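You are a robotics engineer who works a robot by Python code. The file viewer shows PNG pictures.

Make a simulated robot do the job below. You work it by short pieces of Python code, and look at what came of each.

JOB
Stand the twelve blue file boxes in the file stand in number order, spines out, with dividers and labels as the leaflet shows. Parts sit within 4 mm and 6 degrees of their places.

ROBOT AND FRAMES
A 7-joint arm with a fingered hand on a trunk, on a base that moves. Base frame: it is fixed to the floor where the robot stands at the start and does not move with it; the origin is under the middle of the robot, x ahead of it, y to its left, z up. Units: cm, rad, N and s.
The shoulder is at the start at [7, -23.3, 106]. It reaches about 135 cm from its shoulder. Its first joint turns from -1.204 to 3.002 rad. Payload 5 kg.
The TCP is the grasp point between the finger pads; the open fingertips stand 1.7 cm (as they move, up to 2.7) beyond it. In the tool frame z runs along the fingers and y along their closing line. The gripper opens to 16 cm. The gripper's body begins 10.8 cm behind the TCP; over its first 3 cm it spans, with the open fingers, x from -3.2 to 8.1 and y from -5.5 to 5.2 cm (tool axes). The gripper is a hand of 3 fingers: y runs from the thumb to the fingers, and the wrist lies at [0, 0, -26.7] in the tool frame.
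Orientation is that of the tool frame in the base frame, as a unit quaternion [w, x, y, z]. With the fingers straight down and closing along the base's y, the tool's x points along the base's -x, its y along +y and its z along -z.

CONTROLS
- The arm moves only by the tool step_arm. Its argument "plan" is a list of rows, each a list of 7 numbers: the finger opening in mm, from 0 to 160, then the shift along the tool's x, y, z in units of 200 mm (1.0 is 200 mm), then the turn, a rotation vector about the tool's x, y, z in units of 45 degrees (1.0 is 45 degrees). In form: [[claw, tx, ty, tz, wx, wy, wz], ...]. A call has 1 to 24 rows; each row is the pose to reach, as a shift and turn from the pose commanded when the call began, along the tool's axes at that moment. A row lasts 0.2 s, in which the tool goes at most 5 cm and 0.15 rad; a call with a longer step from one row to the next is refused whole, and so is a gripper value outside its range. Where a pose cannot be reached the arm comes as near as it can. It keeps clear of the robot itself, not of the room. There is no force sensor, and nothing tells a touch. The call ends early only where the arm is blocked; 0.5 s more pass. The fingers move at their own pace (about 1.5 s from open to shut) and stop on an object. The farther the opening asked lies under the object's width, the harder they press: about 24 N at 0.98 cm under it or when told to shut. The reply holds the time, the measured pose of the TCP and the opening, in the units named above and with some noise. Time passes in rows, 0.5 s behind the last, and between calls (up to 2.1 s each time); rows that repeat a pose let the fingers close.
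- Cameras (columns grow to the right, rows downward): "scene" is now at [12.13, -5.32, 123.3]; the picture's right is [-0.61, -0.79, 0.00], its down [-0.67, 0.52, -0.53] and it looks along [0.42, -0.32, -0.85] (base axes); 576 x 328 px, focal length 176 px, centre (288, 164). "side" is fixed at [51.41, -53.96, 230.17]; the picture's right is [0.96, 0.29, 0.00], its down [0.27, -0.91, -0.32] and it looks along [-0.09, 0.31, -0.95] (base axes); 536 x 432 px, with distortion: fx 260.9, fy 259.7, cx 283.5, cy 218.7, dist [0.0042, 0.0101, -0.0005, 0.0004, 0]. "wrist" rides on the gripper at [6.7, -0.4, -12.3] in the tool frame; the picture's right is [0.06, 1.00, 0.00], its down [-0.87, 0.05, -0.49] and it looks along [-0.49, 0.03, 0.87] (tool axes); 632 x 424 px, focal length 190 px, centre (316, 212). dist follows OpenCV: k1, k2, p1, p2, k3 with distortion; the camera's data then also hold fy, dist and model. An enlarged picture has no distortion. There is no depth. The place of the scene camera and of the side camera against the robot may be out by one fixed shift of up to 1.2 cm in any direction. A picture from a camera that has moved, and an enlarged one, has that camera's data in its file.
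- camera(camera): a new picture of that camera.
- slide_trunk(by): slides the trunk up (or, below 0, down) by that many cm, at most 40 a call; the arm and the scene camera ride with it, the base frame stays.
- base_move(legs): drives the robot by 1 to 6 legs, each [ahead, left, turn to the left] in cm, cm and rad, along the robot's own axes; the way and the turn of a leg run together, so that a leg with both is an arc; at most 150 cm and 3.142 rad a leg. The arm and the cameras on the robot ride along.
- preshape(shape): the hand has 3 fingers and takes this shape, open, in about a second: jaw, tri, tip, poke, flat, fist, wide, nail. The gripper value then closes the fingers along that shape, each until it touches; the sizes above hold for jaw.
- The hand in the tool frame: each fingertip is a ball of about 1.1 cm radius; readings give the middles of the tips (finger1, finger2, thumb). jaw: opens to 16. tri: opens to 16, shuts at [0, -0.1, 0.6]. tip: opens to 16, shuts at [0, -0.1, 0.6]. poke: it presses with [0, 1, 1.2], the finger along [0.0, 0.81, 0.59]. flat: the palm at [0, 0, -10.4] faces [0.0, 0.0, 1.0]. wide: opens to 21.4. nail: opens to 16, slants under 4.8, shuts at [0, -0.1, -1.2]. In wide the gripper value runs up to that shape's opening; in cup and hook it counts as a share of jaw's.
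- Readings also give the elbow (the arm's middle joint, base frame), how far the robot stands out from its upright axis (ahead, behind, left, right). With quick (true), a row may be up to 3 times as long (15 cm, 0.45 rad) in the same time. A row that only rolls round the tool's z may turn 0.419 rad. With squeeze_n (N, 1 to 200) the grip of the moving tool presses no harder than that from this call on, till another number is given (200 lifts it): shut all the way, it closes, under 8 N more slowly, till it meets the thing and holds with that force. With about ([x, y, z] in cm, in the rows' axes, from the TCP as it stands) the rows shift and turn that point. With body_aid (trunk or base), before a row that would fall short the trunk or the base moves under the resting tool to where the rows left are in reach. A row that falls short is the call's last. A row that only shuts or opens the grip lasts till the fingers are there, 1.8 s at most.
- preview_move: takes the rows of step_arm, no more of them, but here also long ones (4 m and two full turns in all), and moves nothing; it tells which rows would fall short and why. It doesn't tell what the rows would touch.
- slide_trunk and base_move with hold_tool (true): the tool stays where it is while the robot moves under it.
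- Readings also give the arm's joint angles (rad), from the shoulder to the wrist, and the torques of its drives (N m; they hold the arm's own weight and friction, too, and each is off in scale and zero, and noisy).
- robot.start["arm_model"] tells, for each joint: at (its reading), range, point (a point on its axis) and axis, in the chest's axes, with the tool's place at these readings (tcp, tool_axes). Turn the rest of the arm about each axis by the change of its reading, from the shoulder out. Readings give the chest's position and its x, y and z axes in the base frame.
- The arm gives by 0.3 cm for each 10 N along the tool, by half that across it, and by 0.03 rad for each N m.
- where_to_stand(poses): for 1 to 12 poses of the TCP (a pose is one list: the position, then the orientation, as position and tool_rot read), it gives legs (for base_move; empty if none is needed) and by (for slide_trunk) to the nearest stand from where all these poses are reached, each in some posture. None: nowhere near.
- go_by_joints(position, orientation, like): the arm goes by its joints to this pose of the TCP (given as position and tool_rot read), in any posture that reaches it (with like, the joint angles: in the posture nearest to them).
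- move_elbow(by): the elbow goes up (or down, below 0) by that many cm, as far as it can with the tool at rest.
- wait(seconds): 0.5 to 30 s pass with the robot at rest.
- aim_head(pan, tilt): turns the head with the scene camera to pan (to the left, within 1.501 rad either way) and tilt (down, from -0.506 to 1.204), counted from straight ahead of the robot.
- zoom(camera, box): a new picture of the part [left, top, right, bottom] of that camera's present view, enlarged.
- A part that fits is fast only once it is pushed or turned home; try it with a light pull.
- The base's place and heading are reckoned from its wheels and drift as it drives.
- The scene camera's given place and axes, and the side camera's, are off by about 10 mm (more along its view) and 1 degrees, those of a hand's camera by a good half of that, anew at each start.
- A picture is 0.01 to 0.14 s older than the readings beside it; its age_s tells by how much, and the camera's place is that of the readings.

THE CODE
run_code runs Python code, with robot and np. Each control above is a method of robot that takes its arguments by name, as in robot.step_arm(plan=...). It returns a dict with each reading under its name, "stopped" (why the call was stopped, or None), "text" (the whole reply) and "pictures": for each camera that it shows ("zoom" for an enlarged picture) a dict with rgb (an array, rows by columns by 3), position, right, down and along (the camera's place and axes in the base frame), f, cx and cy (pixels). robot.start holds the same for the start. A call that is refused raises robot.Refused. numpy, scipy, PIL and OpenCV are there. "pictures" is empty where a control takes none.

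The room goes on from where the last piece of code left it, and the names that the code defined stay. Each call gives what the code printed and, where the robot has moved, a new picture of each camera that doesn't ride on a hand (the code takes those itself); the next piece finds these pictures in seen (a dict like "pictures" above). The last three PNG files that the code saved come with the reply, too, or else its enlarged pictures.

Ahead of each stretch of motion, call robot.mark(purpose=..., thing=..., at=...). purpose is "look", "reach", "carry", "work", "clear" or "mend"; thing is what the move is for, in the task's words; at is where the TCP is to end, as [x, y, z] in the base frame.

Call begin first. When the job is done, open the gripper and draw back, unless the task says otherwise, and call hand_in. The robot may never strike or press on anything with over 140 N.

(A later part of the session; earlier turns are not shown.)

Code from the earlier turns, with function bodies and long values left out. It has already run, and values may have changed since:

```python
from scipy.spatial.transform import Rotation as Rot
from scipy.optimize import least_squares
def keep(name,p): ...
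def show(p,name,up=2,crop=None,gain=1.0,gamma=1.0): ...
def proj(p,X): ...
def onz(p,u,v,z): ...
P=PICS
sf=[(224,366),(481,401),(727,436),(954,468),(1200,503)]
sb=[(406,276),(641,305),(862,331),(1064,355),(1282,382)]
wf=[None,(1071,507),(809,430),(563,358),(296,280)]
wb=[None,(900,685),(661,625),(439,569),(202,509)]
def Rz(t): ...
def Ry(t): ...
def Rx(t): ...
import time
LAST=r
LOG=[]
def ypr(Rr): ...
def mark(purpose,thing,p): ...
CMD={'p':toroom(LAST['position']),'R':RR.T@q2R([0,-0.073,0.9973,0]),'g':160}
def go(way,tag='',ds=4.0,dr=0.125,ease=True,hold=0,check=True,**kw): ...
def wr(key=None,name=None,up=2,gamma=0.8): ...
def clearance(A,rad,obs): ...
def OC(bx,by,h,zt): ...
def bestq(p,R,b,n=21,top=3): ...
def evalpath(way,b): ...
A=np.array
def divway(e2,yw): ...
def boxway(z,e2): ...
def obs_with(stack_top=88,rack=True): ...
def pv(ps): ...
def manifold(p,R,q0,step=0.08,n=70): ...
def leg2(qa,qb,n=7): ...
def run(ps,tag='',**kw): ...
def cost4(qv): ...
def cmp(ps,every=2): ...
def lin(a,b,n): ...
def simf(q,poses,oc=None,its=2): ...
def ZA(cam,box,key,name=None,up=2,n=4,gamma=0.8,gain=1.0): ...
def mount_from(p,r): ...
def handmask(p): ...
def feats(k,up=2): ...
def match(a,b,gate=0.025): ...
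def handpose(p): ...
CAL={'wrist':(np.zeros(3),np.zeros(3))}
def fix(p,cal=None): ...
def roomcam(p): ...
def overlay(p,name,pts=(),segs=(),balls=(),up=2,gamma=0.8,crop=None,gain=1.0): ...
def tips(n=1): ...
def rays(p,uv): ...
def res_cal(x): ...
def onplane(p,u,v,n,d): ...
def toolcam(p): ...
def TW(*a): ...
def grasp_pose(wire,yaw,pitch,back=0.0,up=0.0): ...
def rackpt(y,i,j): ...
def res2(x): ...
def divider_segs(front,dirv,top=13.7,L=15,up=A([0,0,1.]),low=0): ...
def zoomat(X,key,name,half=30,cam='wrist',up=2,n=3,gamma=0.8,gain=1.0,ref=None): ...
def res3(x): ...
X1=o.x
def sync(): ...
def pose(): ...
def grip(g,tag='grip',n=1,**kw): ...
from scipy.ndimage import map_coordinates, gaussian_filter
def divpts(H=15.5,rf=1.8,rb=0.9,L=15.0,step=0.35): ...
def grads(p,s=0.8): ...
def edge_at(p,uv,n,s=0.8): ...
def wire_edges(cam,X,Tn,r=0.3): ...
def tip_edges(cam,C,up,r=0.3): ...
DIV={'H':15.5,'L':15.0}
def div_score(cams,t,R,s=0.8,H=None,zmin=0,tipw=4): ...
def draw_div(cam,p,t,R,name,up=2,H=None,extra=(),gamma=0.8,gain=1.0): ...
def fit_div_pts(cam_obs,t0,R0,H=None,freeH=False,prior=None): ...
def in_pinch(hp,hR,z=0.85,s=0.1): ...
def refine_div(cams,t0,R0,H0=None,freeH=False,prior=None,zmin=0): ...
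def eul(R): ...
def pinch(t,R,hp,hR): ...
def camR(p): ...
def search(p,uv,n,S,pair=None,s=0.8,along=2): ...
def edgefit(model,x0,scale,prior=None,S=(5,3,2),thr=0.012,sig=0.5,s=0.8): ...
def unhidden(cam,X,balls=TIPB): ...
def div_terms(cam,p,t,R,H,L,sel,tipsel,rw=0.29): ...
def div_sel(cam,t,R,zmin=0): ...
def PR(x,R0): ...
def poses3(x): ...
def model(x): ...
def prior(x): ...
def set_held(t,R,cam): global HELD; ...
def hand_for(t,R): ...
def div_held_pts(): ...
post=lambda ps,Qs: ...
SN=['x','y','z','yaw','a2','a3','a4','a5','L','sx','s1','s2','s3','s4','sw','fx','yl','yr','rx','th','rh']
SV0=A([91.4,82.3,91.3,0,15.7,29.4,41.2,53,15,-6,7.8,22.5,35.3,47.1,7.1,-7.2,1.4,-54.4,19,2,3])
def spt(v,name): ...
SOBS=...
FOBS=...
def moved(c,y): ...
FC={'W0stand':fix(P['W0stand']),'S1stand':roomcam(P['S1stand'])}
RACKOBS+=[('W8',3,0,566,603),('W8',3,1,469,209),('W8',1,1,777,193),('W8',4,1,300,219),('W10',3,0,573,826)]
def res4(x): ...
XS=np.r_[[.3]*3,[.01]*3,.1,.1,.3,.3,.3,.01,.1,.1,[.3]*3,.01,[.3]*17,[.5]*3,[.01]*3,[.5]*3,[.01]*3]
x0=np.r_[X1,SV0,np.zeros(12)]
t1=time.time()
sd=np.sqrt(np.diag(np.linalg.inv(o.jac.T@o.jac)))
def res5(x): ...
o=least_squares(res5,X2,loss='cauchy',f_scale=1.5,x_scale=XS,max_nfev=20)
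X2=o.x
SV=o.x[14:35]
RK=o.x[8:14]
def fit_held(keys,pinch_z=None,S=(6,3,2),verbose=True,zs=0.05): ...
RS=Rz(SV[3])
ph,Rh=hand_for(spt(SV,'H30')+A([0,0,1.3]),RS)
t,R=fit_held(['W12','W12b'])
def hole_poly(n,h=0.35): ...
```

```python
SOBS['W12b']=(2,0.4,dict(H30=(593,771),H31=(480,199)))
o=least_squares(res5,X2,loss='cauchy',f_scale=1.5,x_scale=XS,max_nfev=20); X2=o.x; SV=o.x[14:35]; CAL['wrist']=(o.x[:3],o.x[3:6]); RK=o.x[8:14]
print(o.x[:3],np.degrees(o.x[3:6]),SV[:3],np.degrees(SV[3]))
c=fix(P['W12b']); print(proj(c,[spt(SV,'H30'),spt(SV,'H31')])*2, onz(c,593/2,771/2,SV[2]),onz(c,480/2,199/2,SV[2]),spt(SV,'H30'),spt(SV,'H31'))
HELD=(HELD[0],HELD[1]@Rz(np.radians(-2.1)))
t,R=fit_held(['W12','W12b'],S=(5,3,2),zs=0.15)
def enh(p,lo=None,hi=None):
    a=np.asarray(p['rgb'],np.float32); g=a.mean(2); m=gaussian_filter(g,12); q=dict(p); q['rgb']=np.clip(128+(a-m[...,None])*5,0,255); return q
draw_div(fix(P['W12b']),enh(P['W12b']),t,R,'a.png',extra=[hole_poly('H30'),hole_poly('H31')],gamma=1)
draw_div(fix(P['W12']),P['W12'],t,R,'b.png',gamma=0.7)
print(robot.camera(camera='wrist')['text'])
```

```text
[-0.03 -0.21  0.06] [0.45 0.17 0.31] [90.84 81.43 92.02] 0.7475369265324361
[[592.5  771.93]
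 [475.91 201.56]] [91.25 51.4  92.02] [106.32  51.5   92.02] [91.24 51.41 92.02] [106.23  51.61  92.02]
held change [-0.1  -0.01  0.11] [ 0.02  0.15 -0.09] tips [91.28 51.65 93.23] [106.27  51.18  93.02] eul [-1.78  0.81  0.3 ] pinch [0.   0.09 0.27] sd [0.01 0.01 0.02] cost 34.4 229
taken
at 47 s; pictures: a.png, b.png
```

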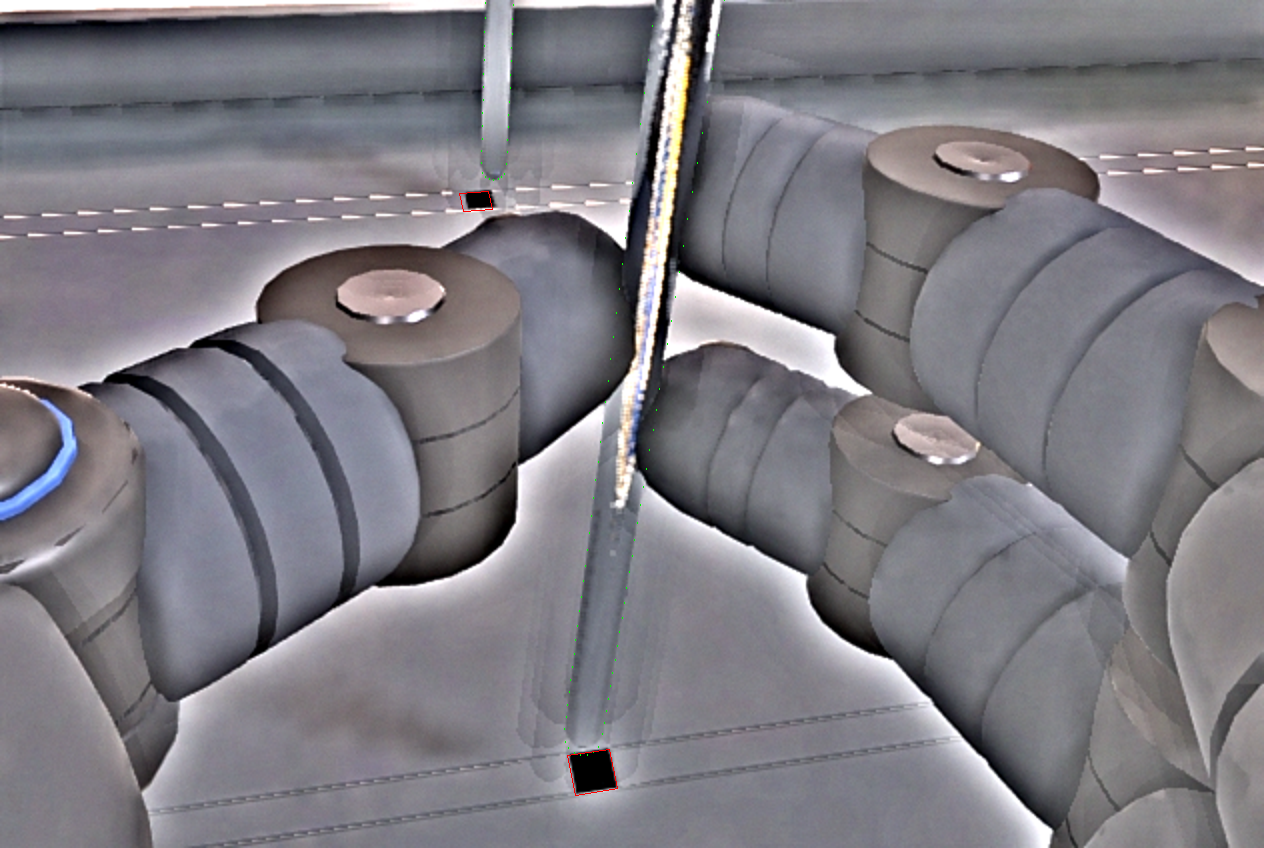

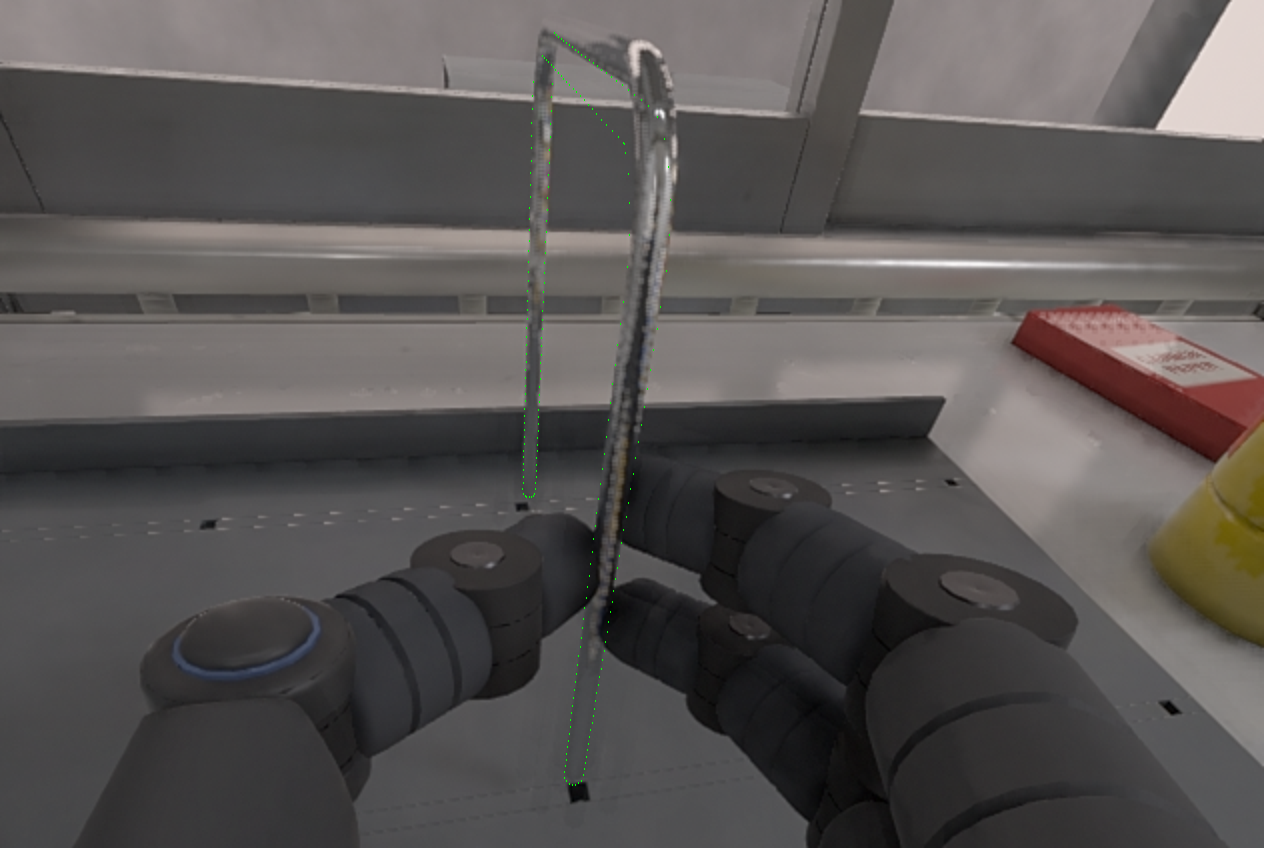

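```python
c12,c12b=fix(P['W12']),fix(P['W12b'])
HELD=(A([-7.84,-0.14,1.91]),Rot.from_euler('ZYX',[-46.56,-72.81,-133.],degrees=True).as_matrix())
t,R=fit_held(['W10','W10b']); H10=HELD
obs=[(c12b,'f',585/2,729/2),(c12b,'b',494/2,166/2),(c12,0,655/2,170/2),(c12,0,634/2,360/2),(c12b,0,600/2,600/2),(c12,3,543/2,120/2),(c12,3,535/2,320/2),(c12,2,600/2,50/2),(c12,2,566/2,34/2)]
t,R,_,o=fit_div_pts(obs,c12['hp']+c12['hR']@HELD[0],c12['hR']@HELD[1],prior=in_pinch(c12['hp'],c12['hR'],0.27,0.08)); print(t,t+15*R[:,0],eul(R),pinch(t,R,c12['hp'],c12['hR']),o.fun.round(1))
set_held(t,R,c12); t,R=fit_held(['W12','W12b'],S=(2,1.5),pinch_z=0.27)
draw_div(c12,P['W12'],t,R,'a.png',gamma=0.7)
```

```text
held change [-0.01 -0.    0.02] [-0.12 -0.24 -0.04] tips [ 60.99 -50.28  62.84] [ 61.1  -65.28  62.88] eul [-89.58  -0.12   1.38] pinch [0.   0.08 0.27] sd [0.01 0.01 0.01] cost 31.7 229
[90.95 51.75 94.02] [105.92  51.23  93.31] [-2.    2.72  0.65] [0.   0.05 0.18] [ 0.3  0.9  0.   0.2 -0.2  0.3  2.  -2.2  1.1 -0.8  0.7  0.9 -1.3 -1.2  0.   0.   0.   0.  -0.  -0.1  0. ]
held change [-0.02  0.   -0.07] [ 0.04 -0.26  0.05] tips [90.88 51.76 94.02] [105.85  51.25  93.38] eul [-1.96  2.45  0.68] pinch [0.   0.07 0.06] sd [0.01 0.01 0.01] cost 31.2 229
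at 47 s; pictures: a.png
```

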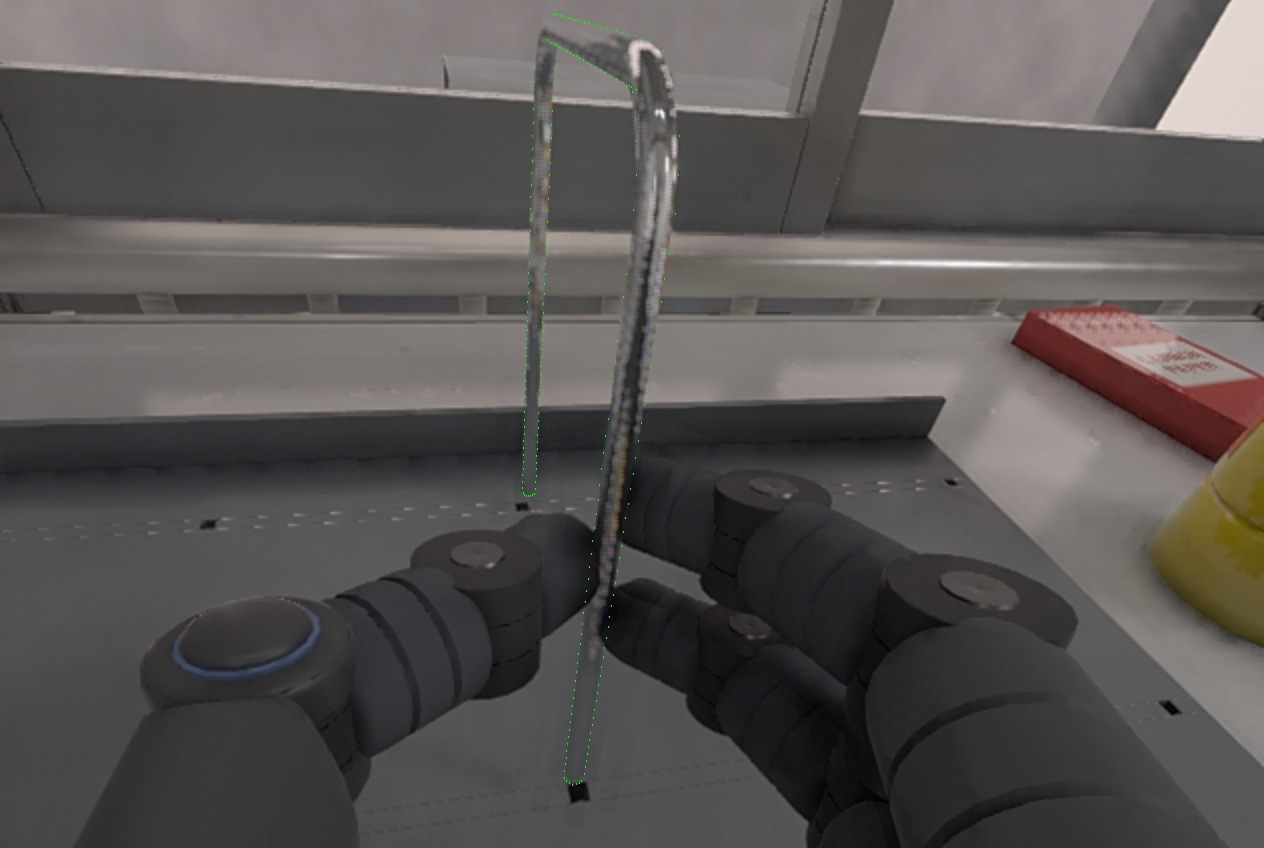

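```python
p,R_=pose(); print('now',p,ypr(R_),'W12',c12['hp'],ypr(c12['hR']),'cmd',CMD['p'],ypr(CMD['R']))
def target_frame(h0,h1,roll=0.0,pitch=0.0):
    d=h1-h0; return Rz(np.arctan2(d[1],d[0]))@Ry(np.radians(pitch))@Rx(np.radians(roll))
def servo(pd,Rd):
    """command that should bring the true hand to (pd,Rd), keeping the present offset between command and hand"""
    p,R=pose(); return pd+(CMD['p']-p),Rd@R.T@CMD['R']
h0=A([91.25,51.40,92.02]); h1=A([106.25,51.51,92.02])
HELD=(HELD[0]+A([0,0,0.05]),HELD[1])
pd,Rd=hand_for(h0+A([0,0,0.55]),target_frame(h0,h1)); pc,Rc=servo(pd,Rd); print(pd,ypr(Rd),pc)
run(lin((0,CMD['p'],CMD['R']),(0,pc,Rc),3)+[(0,pc,Rc)],'align1')
p,R_=pose(); print(p-pd,ypr(R_)-ypr(Rd))
ZA('wrist',[210,40,450,290],'W13'); ZA('wrist',[255,160,385,285],'W13b')
t,R=fit_held(['W13','W13b'],S=(2.5,1.5),zs=0.03)
c=fix(P['W13b']); draw_div(c,enh(P['W13b']),t,R,'a.png',extra=[hole_poly('H30'),hole_poly('H31')],gamma=1)
```

```text
now [ 91.17  51.74 102.02] [-12.32  15.35  -1.79] W12 [ 91.17  51.74 102.02] [-12.32  15.35  -1.79] cmd [ 90.99  51.68 101.98] [-12.25  15.23  -1.76]
[ 91.15  51.49 100.59] [-9.99 12.81 -2.03] [ 90.98  51.43 100.54]
align1 t 48.1 stop None room [ 91.07  51.45 100.5 ] ypr [-9.74 12.74 -1.98] open 0.26 q [ 1.09 -0.14  0.18  1.13  0.84 -0.55  0.9 ] el [22. 47. 84.] zc 105.82
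   model [ 1.09 -0.13  0.17  1.11  0.84 -0.54  0.92]
[-0.16 -0.13 -0.19] [ 0.26 -0.06  0.17]
held change [ 0.01 -0.    0.09] [ 0.03 -0.32 -0.09] tips [91.19 51.27 92.37] [106.19  51.42  92.48] eul [ 0.55 -0.41  0.18] pinch [0.   0.08 0.17] sd [0.01 0.01 0.01] cost 22.4 229
at 48 s; pictures: scene, side, a.png
```

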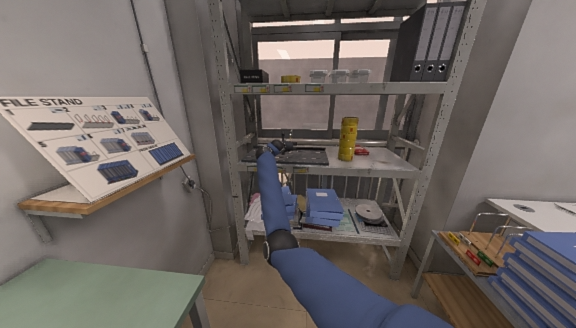

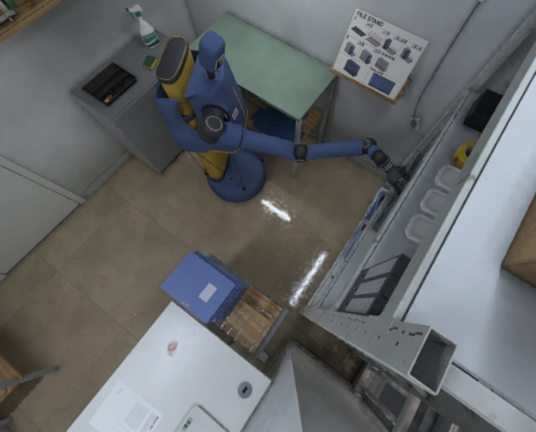

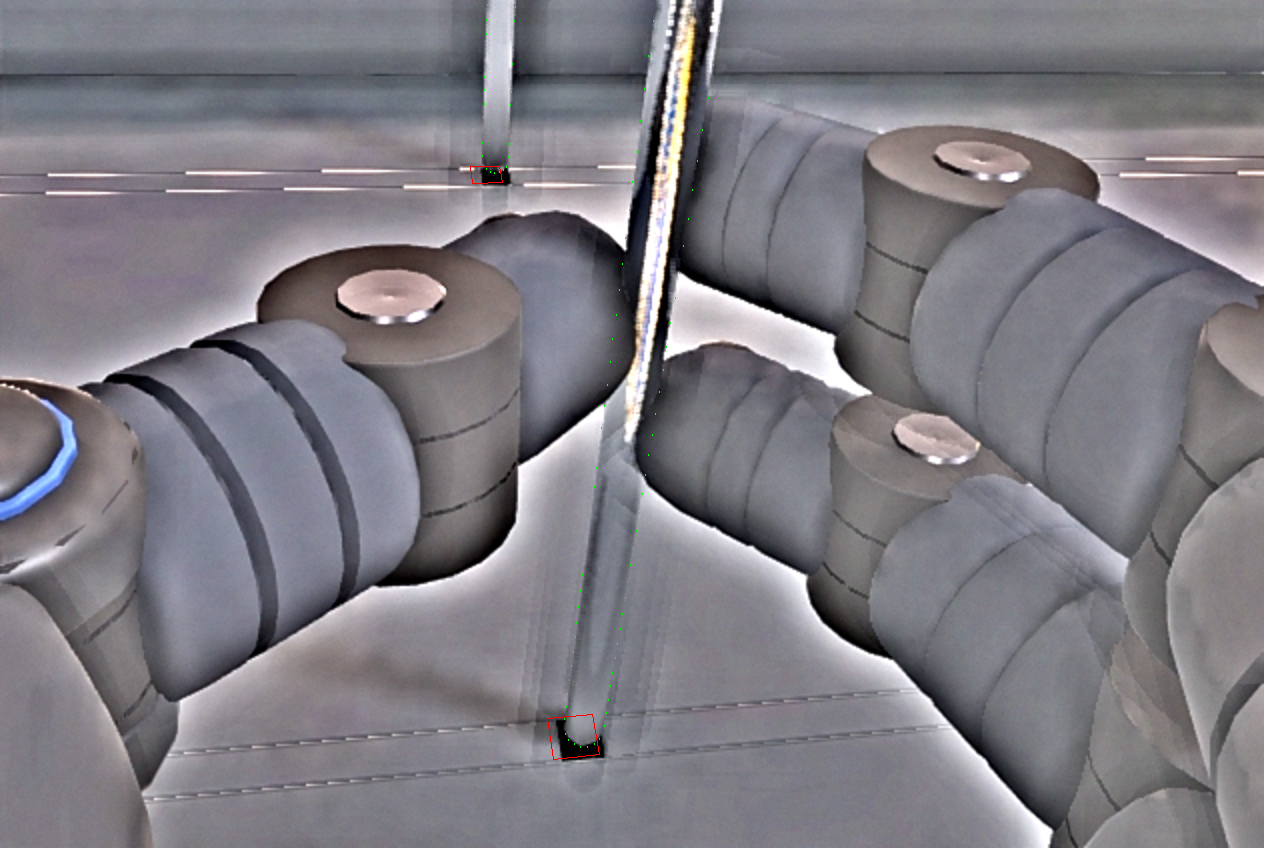

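```python
mark('work','divider',CMD['p']-A([0,0,2]))
b=CMD['p']+A([0.03,0.06,0]); Rc=CMD['R']
run([(0,b-A([0,0,dz]),Rc) for dz in (0.25,0.6,1.1,1.6,2.0,2.1)],'insert1')
p,R_=pose(); print('hand',p,ypr(R_),'cmd',CMD['p'],ypr(CMD['R']),LAST['joint torques'])
ZA('wrist',[210,40,450,290],'W14','b.png',2,gamma=0.7); ZA('wrist',[255,160,385,285],'W14b')
c=fix(P['W14b']); t=c['hp']+c['hR']@HELD[0]; R=c['hR']@HELD[1]; print(t,t+15*R[:,0],eul(R))
draw_div(c,enh(P['W14b']),t,R,'a.png',extra=[hole_poly('H30'),hole_poly('H31')],gamma=1)
draw_div(fix(P['W14']),P['W14'],t,R,'b.png',gamma=0.7)
```

```text
insert1 t 49.5 stop None room [90.95 51.53 99.02] ypr [-9.87 12.49 -1.93] open 0.26 q [ 1.07 -0.14  0.18  1.13  0.83 -0.53  0.92] el [22. 47. 82.] zc 105.93
   model [ 1.07 -0.13  0.18  1.11  0.82 -0.52  0.94]
hand [90.9  51.52 99.08] [-9.85 12.55 -1.94] cmd [91.01 51.49 98.44] [-9.91 12.7  -2.  ] [40.04, -1.26, -8.46, 9.34, -0.58, -0.22, -0.12]
[91.13 51.43 91.05] [106.13  51.55  91.2 ] [ 0.45 -0.59  0.07]
at 49 s; pictures: scene, side, a.png, b.png
```

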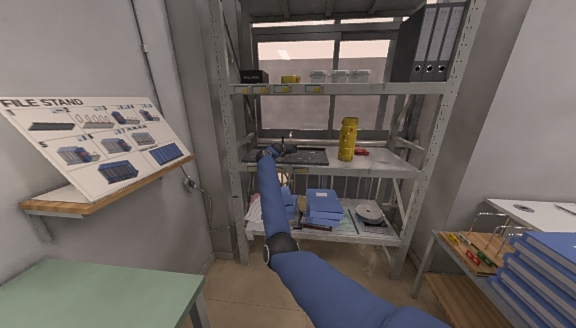

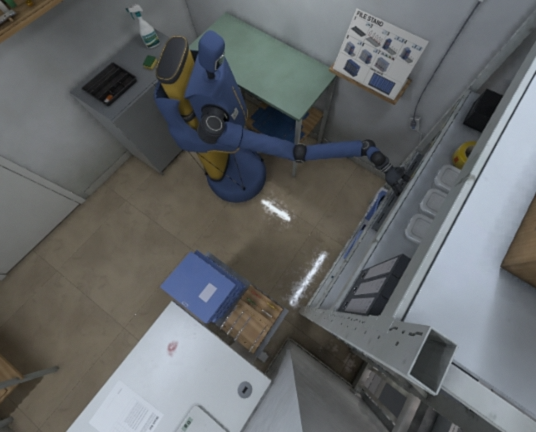

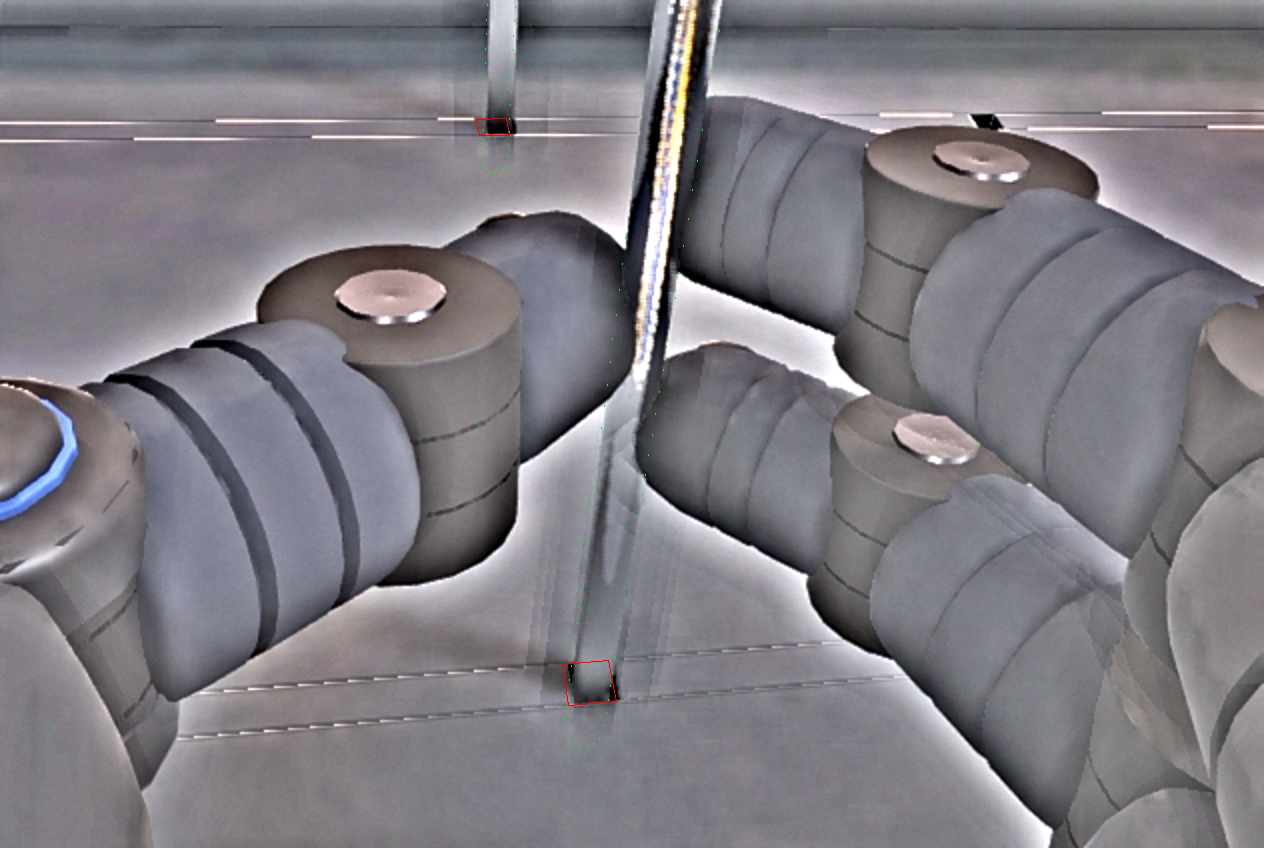

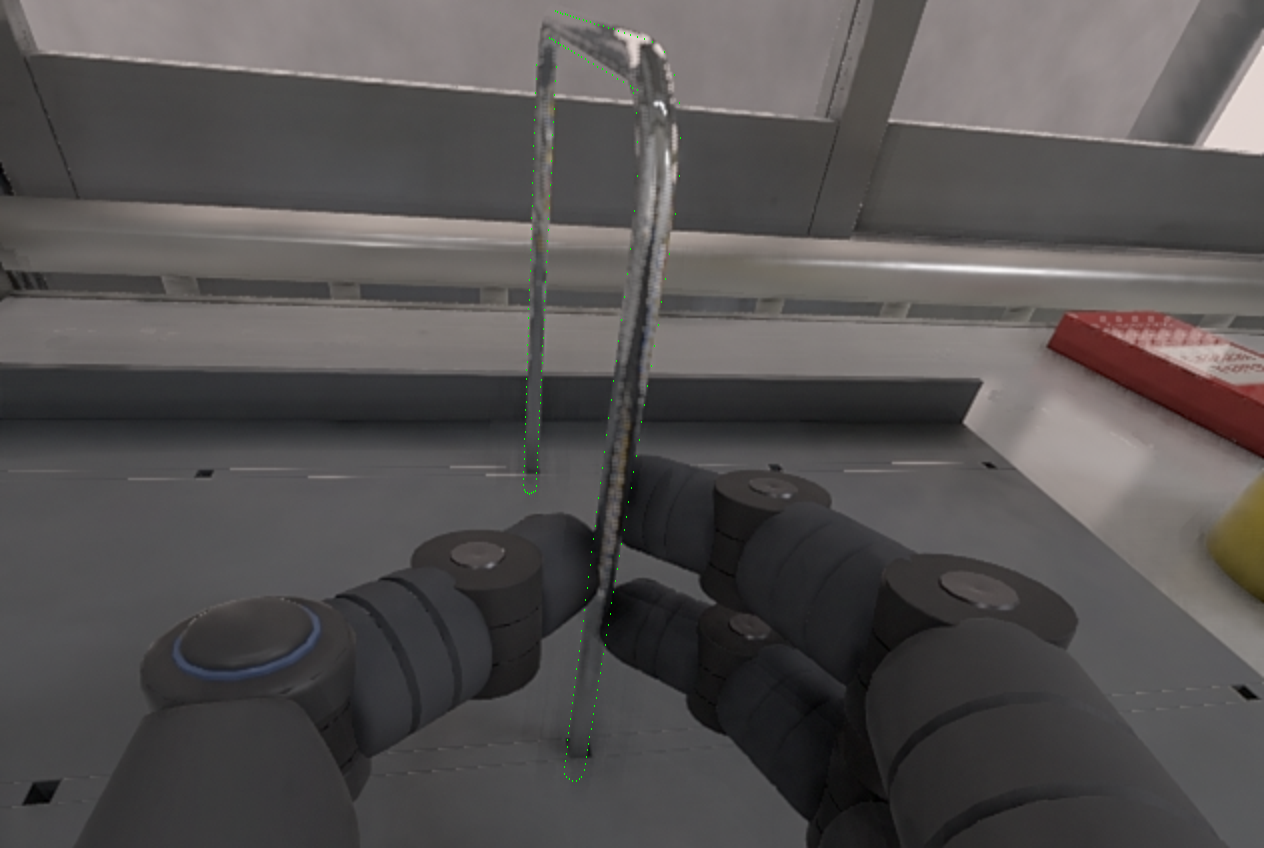

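```python
for tg,r in LOG[-4:]: print(tg,r['joint torques'])
PSEAT=(CMD['p'].copy(),CMD['R'].copy())
b=CMD['p'].copy()
run([(0,b+A([0,0,dz]),CMD['R']) for dz in (0.6,1.05)],'pull1')
p,R_=pose(); print('hand',p,ypr(R_),'cmd',CMD['p'],LAST['joint torques'])
```

```text
head [41.97, -5.54, -9.41, 8.61, -2.57, 0.57, -0.27]
hover1 [46.16, 0.23, -7.81, 13.91, -1.96, 1.06, -0.12]
align1 [46.19, -0.35, -8.7, 13.45, -1.75, 1.21, -0.11]
insert1 [40.04, -1.26, -8.46, 9.34, -0.58, -0.22, -0.12]
pull1 t 51.0 stop None room [91.12 51.41 99.52] ypr [-9.66 12.92 -1.93] open 0.28 q [ 1.08 -0.14  0.19  1.13  0.83 -0.53  0.91] el [22. 47. 83.] zc 105.79
   model [ 1.08 -0.14  0.19  1.11  0.83 -0.53  0.92]
hand [91.15 51.54 99.49] [-9.75 12.89 -1.91] cmd [91.01 51.49 99.49] [45.66, -0.62, -8.42, 12.75, -2.0, 1.1, -0.19]
at 51 s; pictures: scene, side
```

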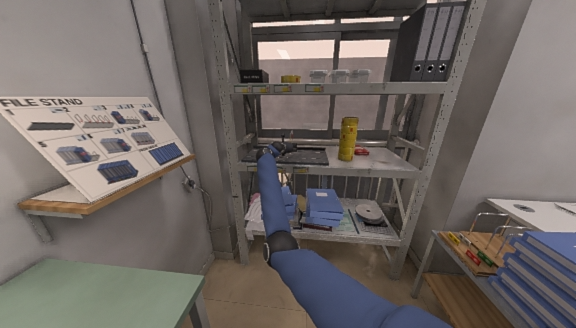

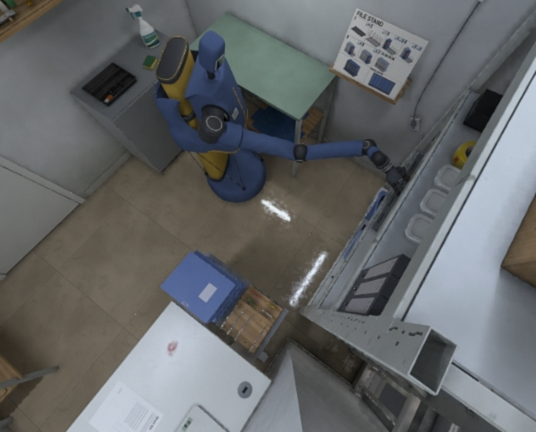

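```python
b=PSEAT[0]
run([(0,b+A([0,0,dz]),CMD['R']) for dz in (0.3,-0.4,-1.0,-1.5,-1.5)],'press1')
p,R_=pose(); print('hand',p,ypr(R_),'cmd',CMD['p'],LAST['joint torques'],LAST['fingertips'])
ZA('wrist',[210,40,450,290],'W15')
c=fix(P['W15']); t=c['hp']+c['hR']@HELD[0]; R=c['hR']@HELD[1]; print(t,t+15*R[:,0],eul(R))
draw_div(c,P['W15'],t,R,'a.png',gamma=0.7)
```

```text
press1 t 52.4 stop None room [91.36 51.42 97.37] ypr [-9.97 12.27 -2.14] open 0.01 q [ 1.06 -0.14  0.19  1.12  0.81 -0.51  0.93] el [21. 47. 82.] zc 105.79
   model [ 1.05 -0.14  0.19  1.12  0.81 -0.51  0.94]
hand [91.37 51.48 97.37] [-9.86 12.48 -2.02] cmd [91.01 51.49 96.94] [38.07, -7.17, -9.27, 11.14, 0.14, -0.8, -0.1] [[1.52, 0.29, 0.31], [-1.49, 0.6, 0.41], [0.01, -0.59, 0.23]]
[91.61 51.38 89.34] [106.61  51.49  89.51] [ 0.45 -0.64 -0.01]
at 52 s; pictures: scene, side, a.png
```

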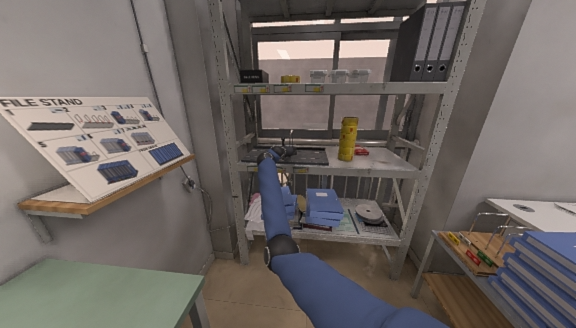

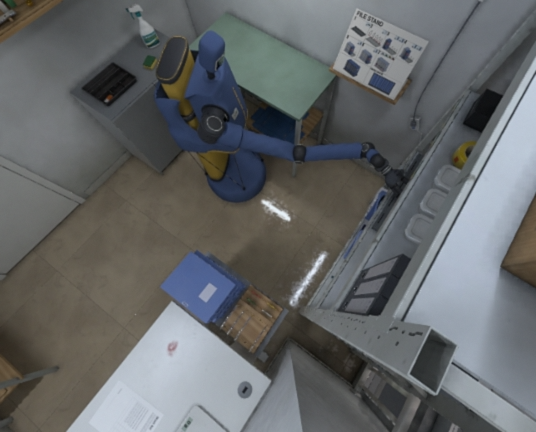

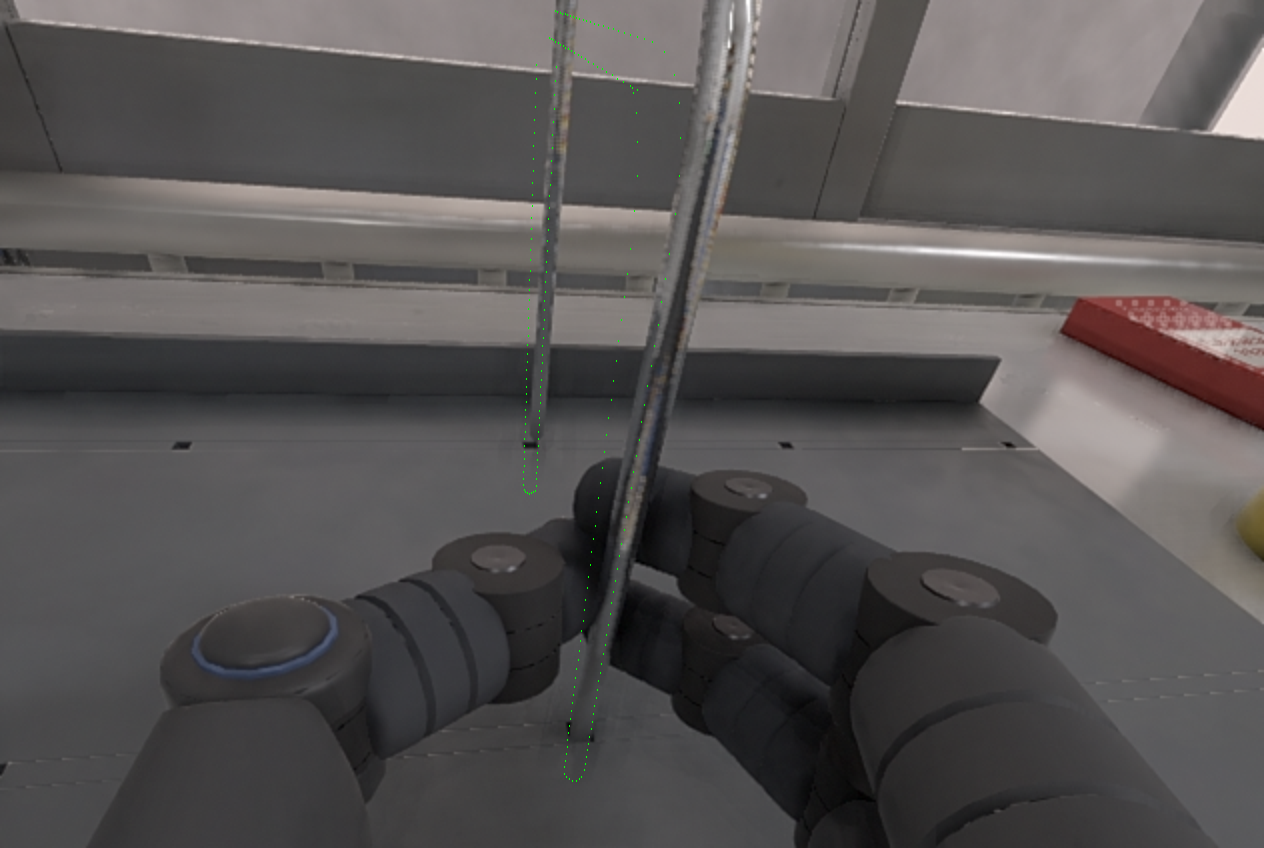

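```python
wr('W15full'); ZA('wrist',[280,140,360,200],'W15b'); ZA('wrist',[220,0,460,200],'W15t','b.png',2,gamma=0.7)
show(enh(P['W15b']),'a.png',2)
ZA('scene',[255,118,335,170],'S6','c.png',2.2,gamma=0.7)
```

```text
at 52 s; pictures: b.png, a.png, c.png
```

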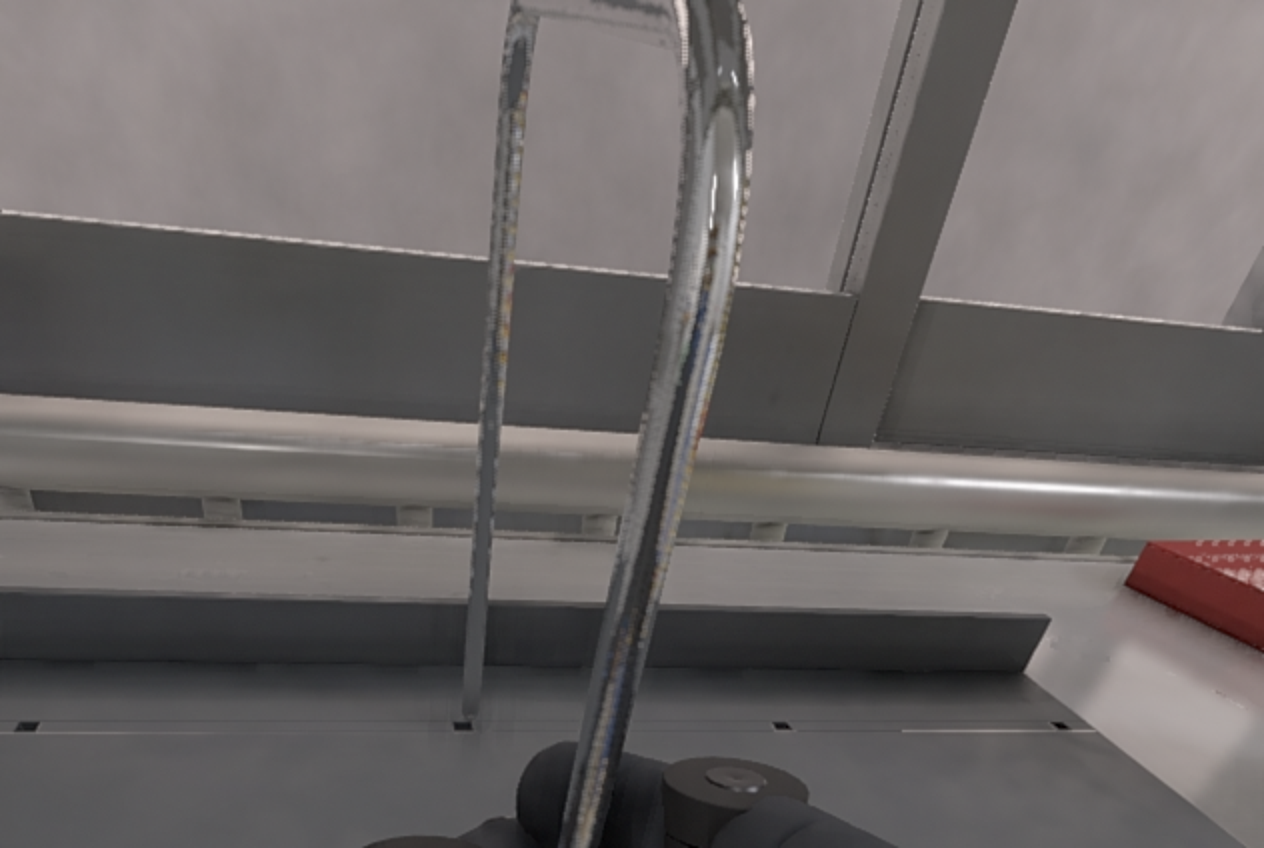

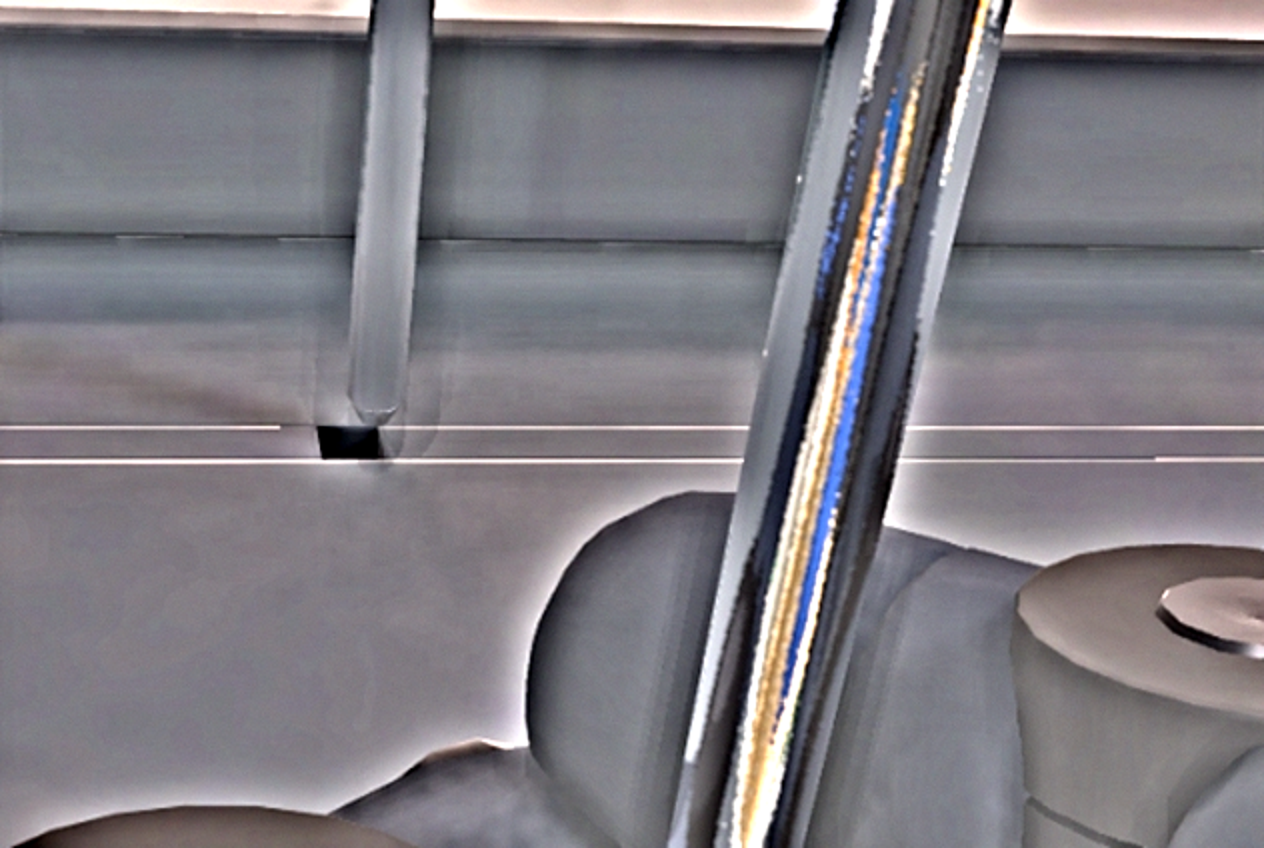

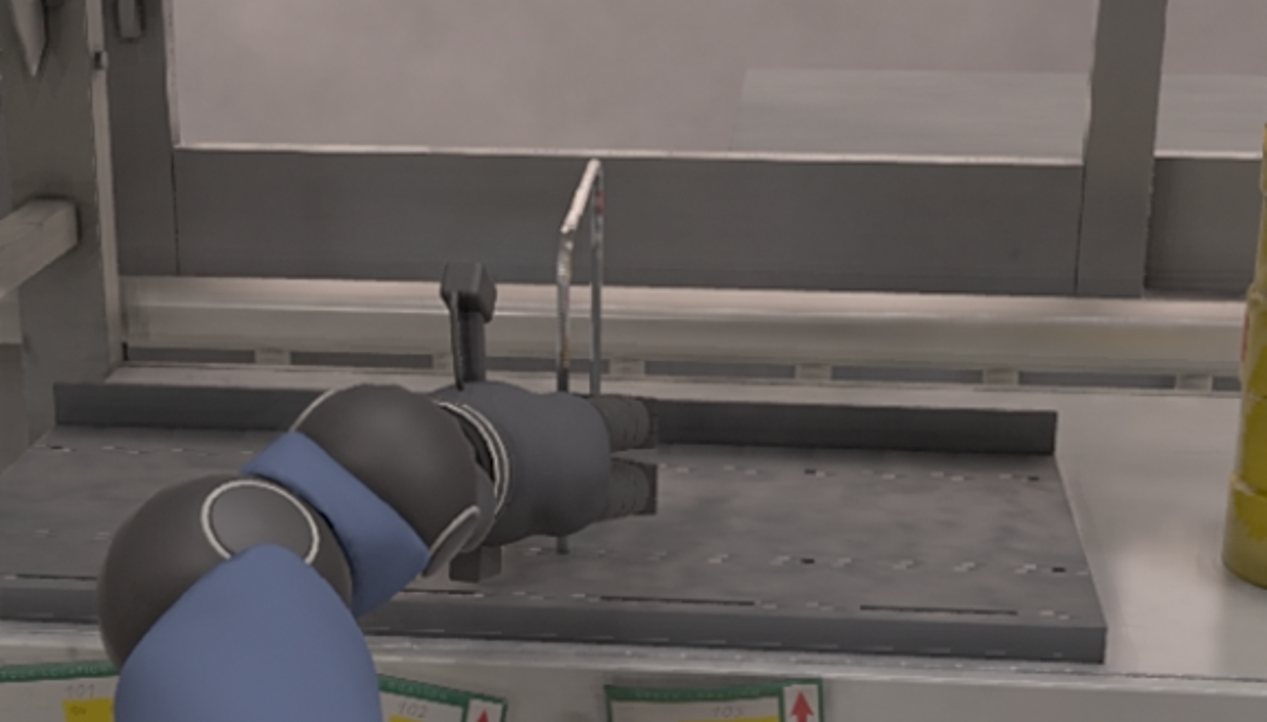

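```python
def about(p,R,c,Rw): return c+Rw@(p-c),Rw@R
mark('mend','divider',CMD['p'])
pc,Rc=about(CMD['p']+A([0.15,0.1,0.35]),CMD['R'],A([90.7,51.4,97]),Rz(np.radians(1.0)))
run(lin((0,CMD['p'],CMD['R']),(0,pc,Rc),2),'mend1')
p,R_=pose(); print('hand',p,ypr(R_),'cmd',CMD['p'],LAST['joint torques'],LAST['fingertips'])
ZA('wrist',[260,130,380,230],'W16b'); show(enh(P['W16b']),'a.png',2)
```

```text
mend1 t 53.2 stop None room [91.4  51.46 97.42] ypr [-9.01 12.38 -2.4 ] open 0.01 q [ 1.05 -0.13  0.18  1.13  0.79 -0.53  0.94] el [22. 47. 81.] zc 105.82
   model [ 1.05 -0.14  0.2   1.13  0.79 -0.52  0.93]
hand [91.42 51.43 97.44] [-9.   12.41 -2.37] cmd [91.16 51.6  97.29] [42.16, -4.37, -8.94, 12.29, -0.93, 0.1, -0.07] [[1.52, 0.29, 0.31], [-1.56, 0.58, 0.51], [0.01, -0.59, 0.23]]
at 53 s; pictures: scene, side, a.png
```

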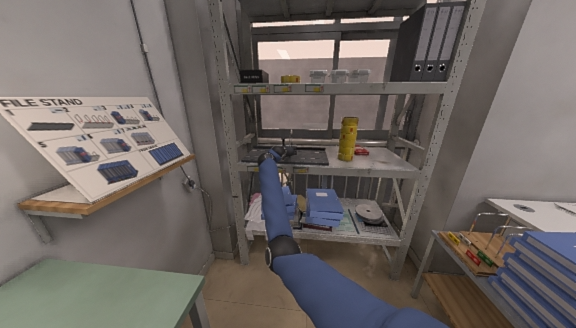

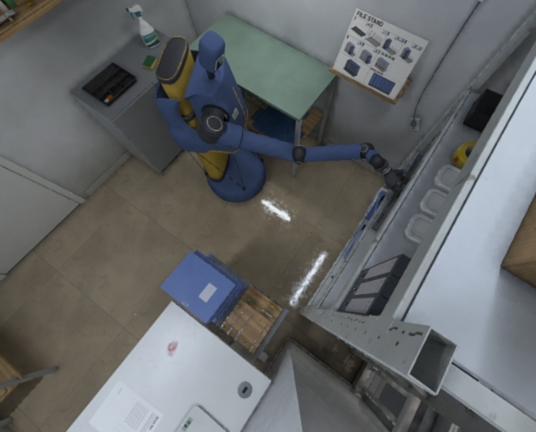

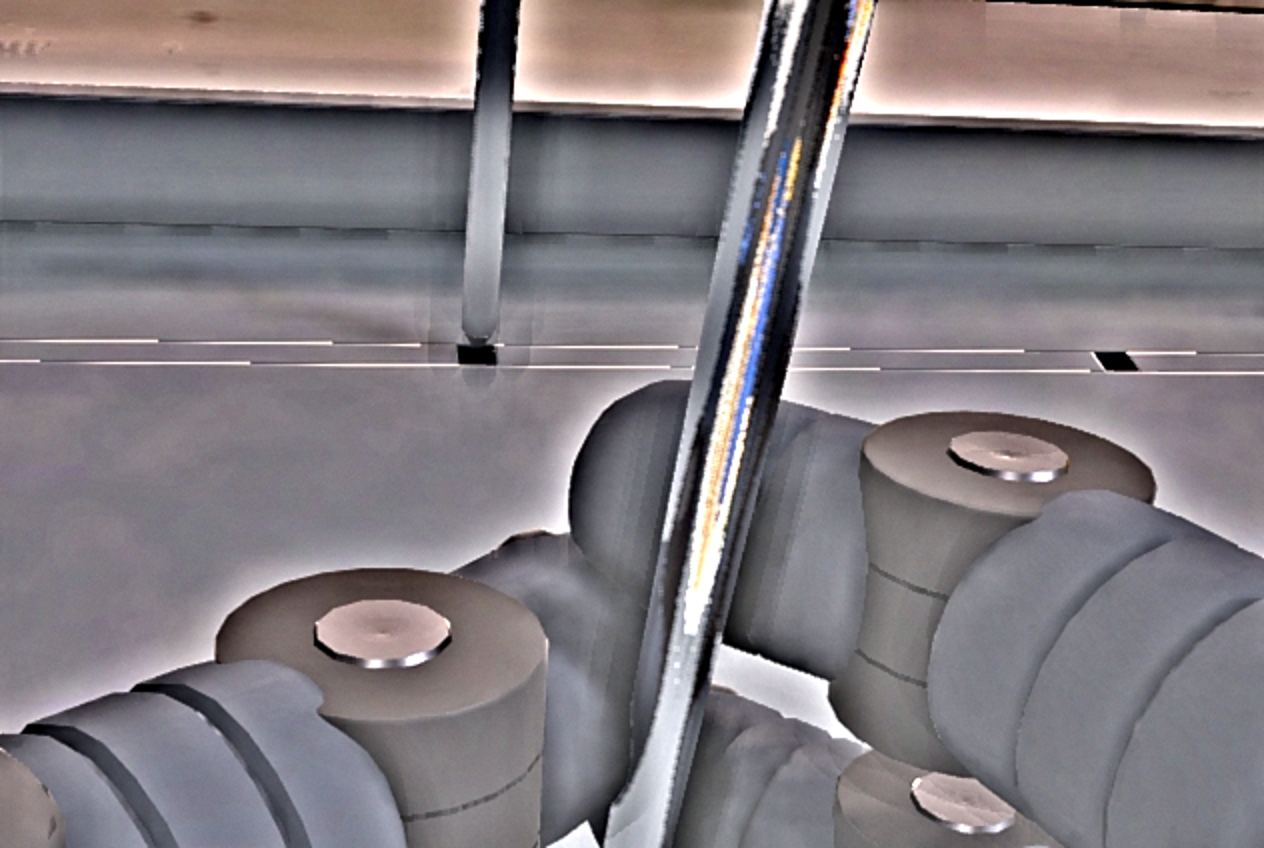

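```python
piv=A([91.25,51.4,91.05]); p0,R0=CMD['p']+A([0.15,-0.05,0.1]),CMD['R']
run([(0,)+about(p0,R0,piv,Ry(np.radians(a))) for a in (1.2,2.8,4.4,5.4)],'mend2')
p,R_=pose(); print('hand',p,ypr(R_),'cmd',CMD['p'],LAST['joint torques'],LAST['fingertips'])
ZA('wrist',[210,0,450,290],'W17','b.png',2,gamma=0.7); ZA('wrist',[260,110,380,210],'W17b'); show(enh(P['W17b']),'a.png',2)
```

```text
mend2 t 54.4 stop None room [91.95 51.58 97.44] ypr [-9.13 17.79 -2.98] open 0.01 q [ 1.11 -0.13  0.2   1.07  0.86 -0.59  0.88] el [23. 47. 84.] zc 105.83
   model [ 1.11 -0.13  0.19  1.06  0.86 -0.6   0.89]
hand [91.96 51.66 97.3 ] [-9.19 17.93 -3.04] cmd [91.9  51.55 97.36] [45.57, 0.43, -8.48, 12.7, -1.27, 0.68, -0.3] [[1.52, 0.29, 0.31], [-1.56, 0.52, 0.43], [-0.03, -0.54, 0.24]]
at 54 s; pictures: scene, side, b.png, a.png
```

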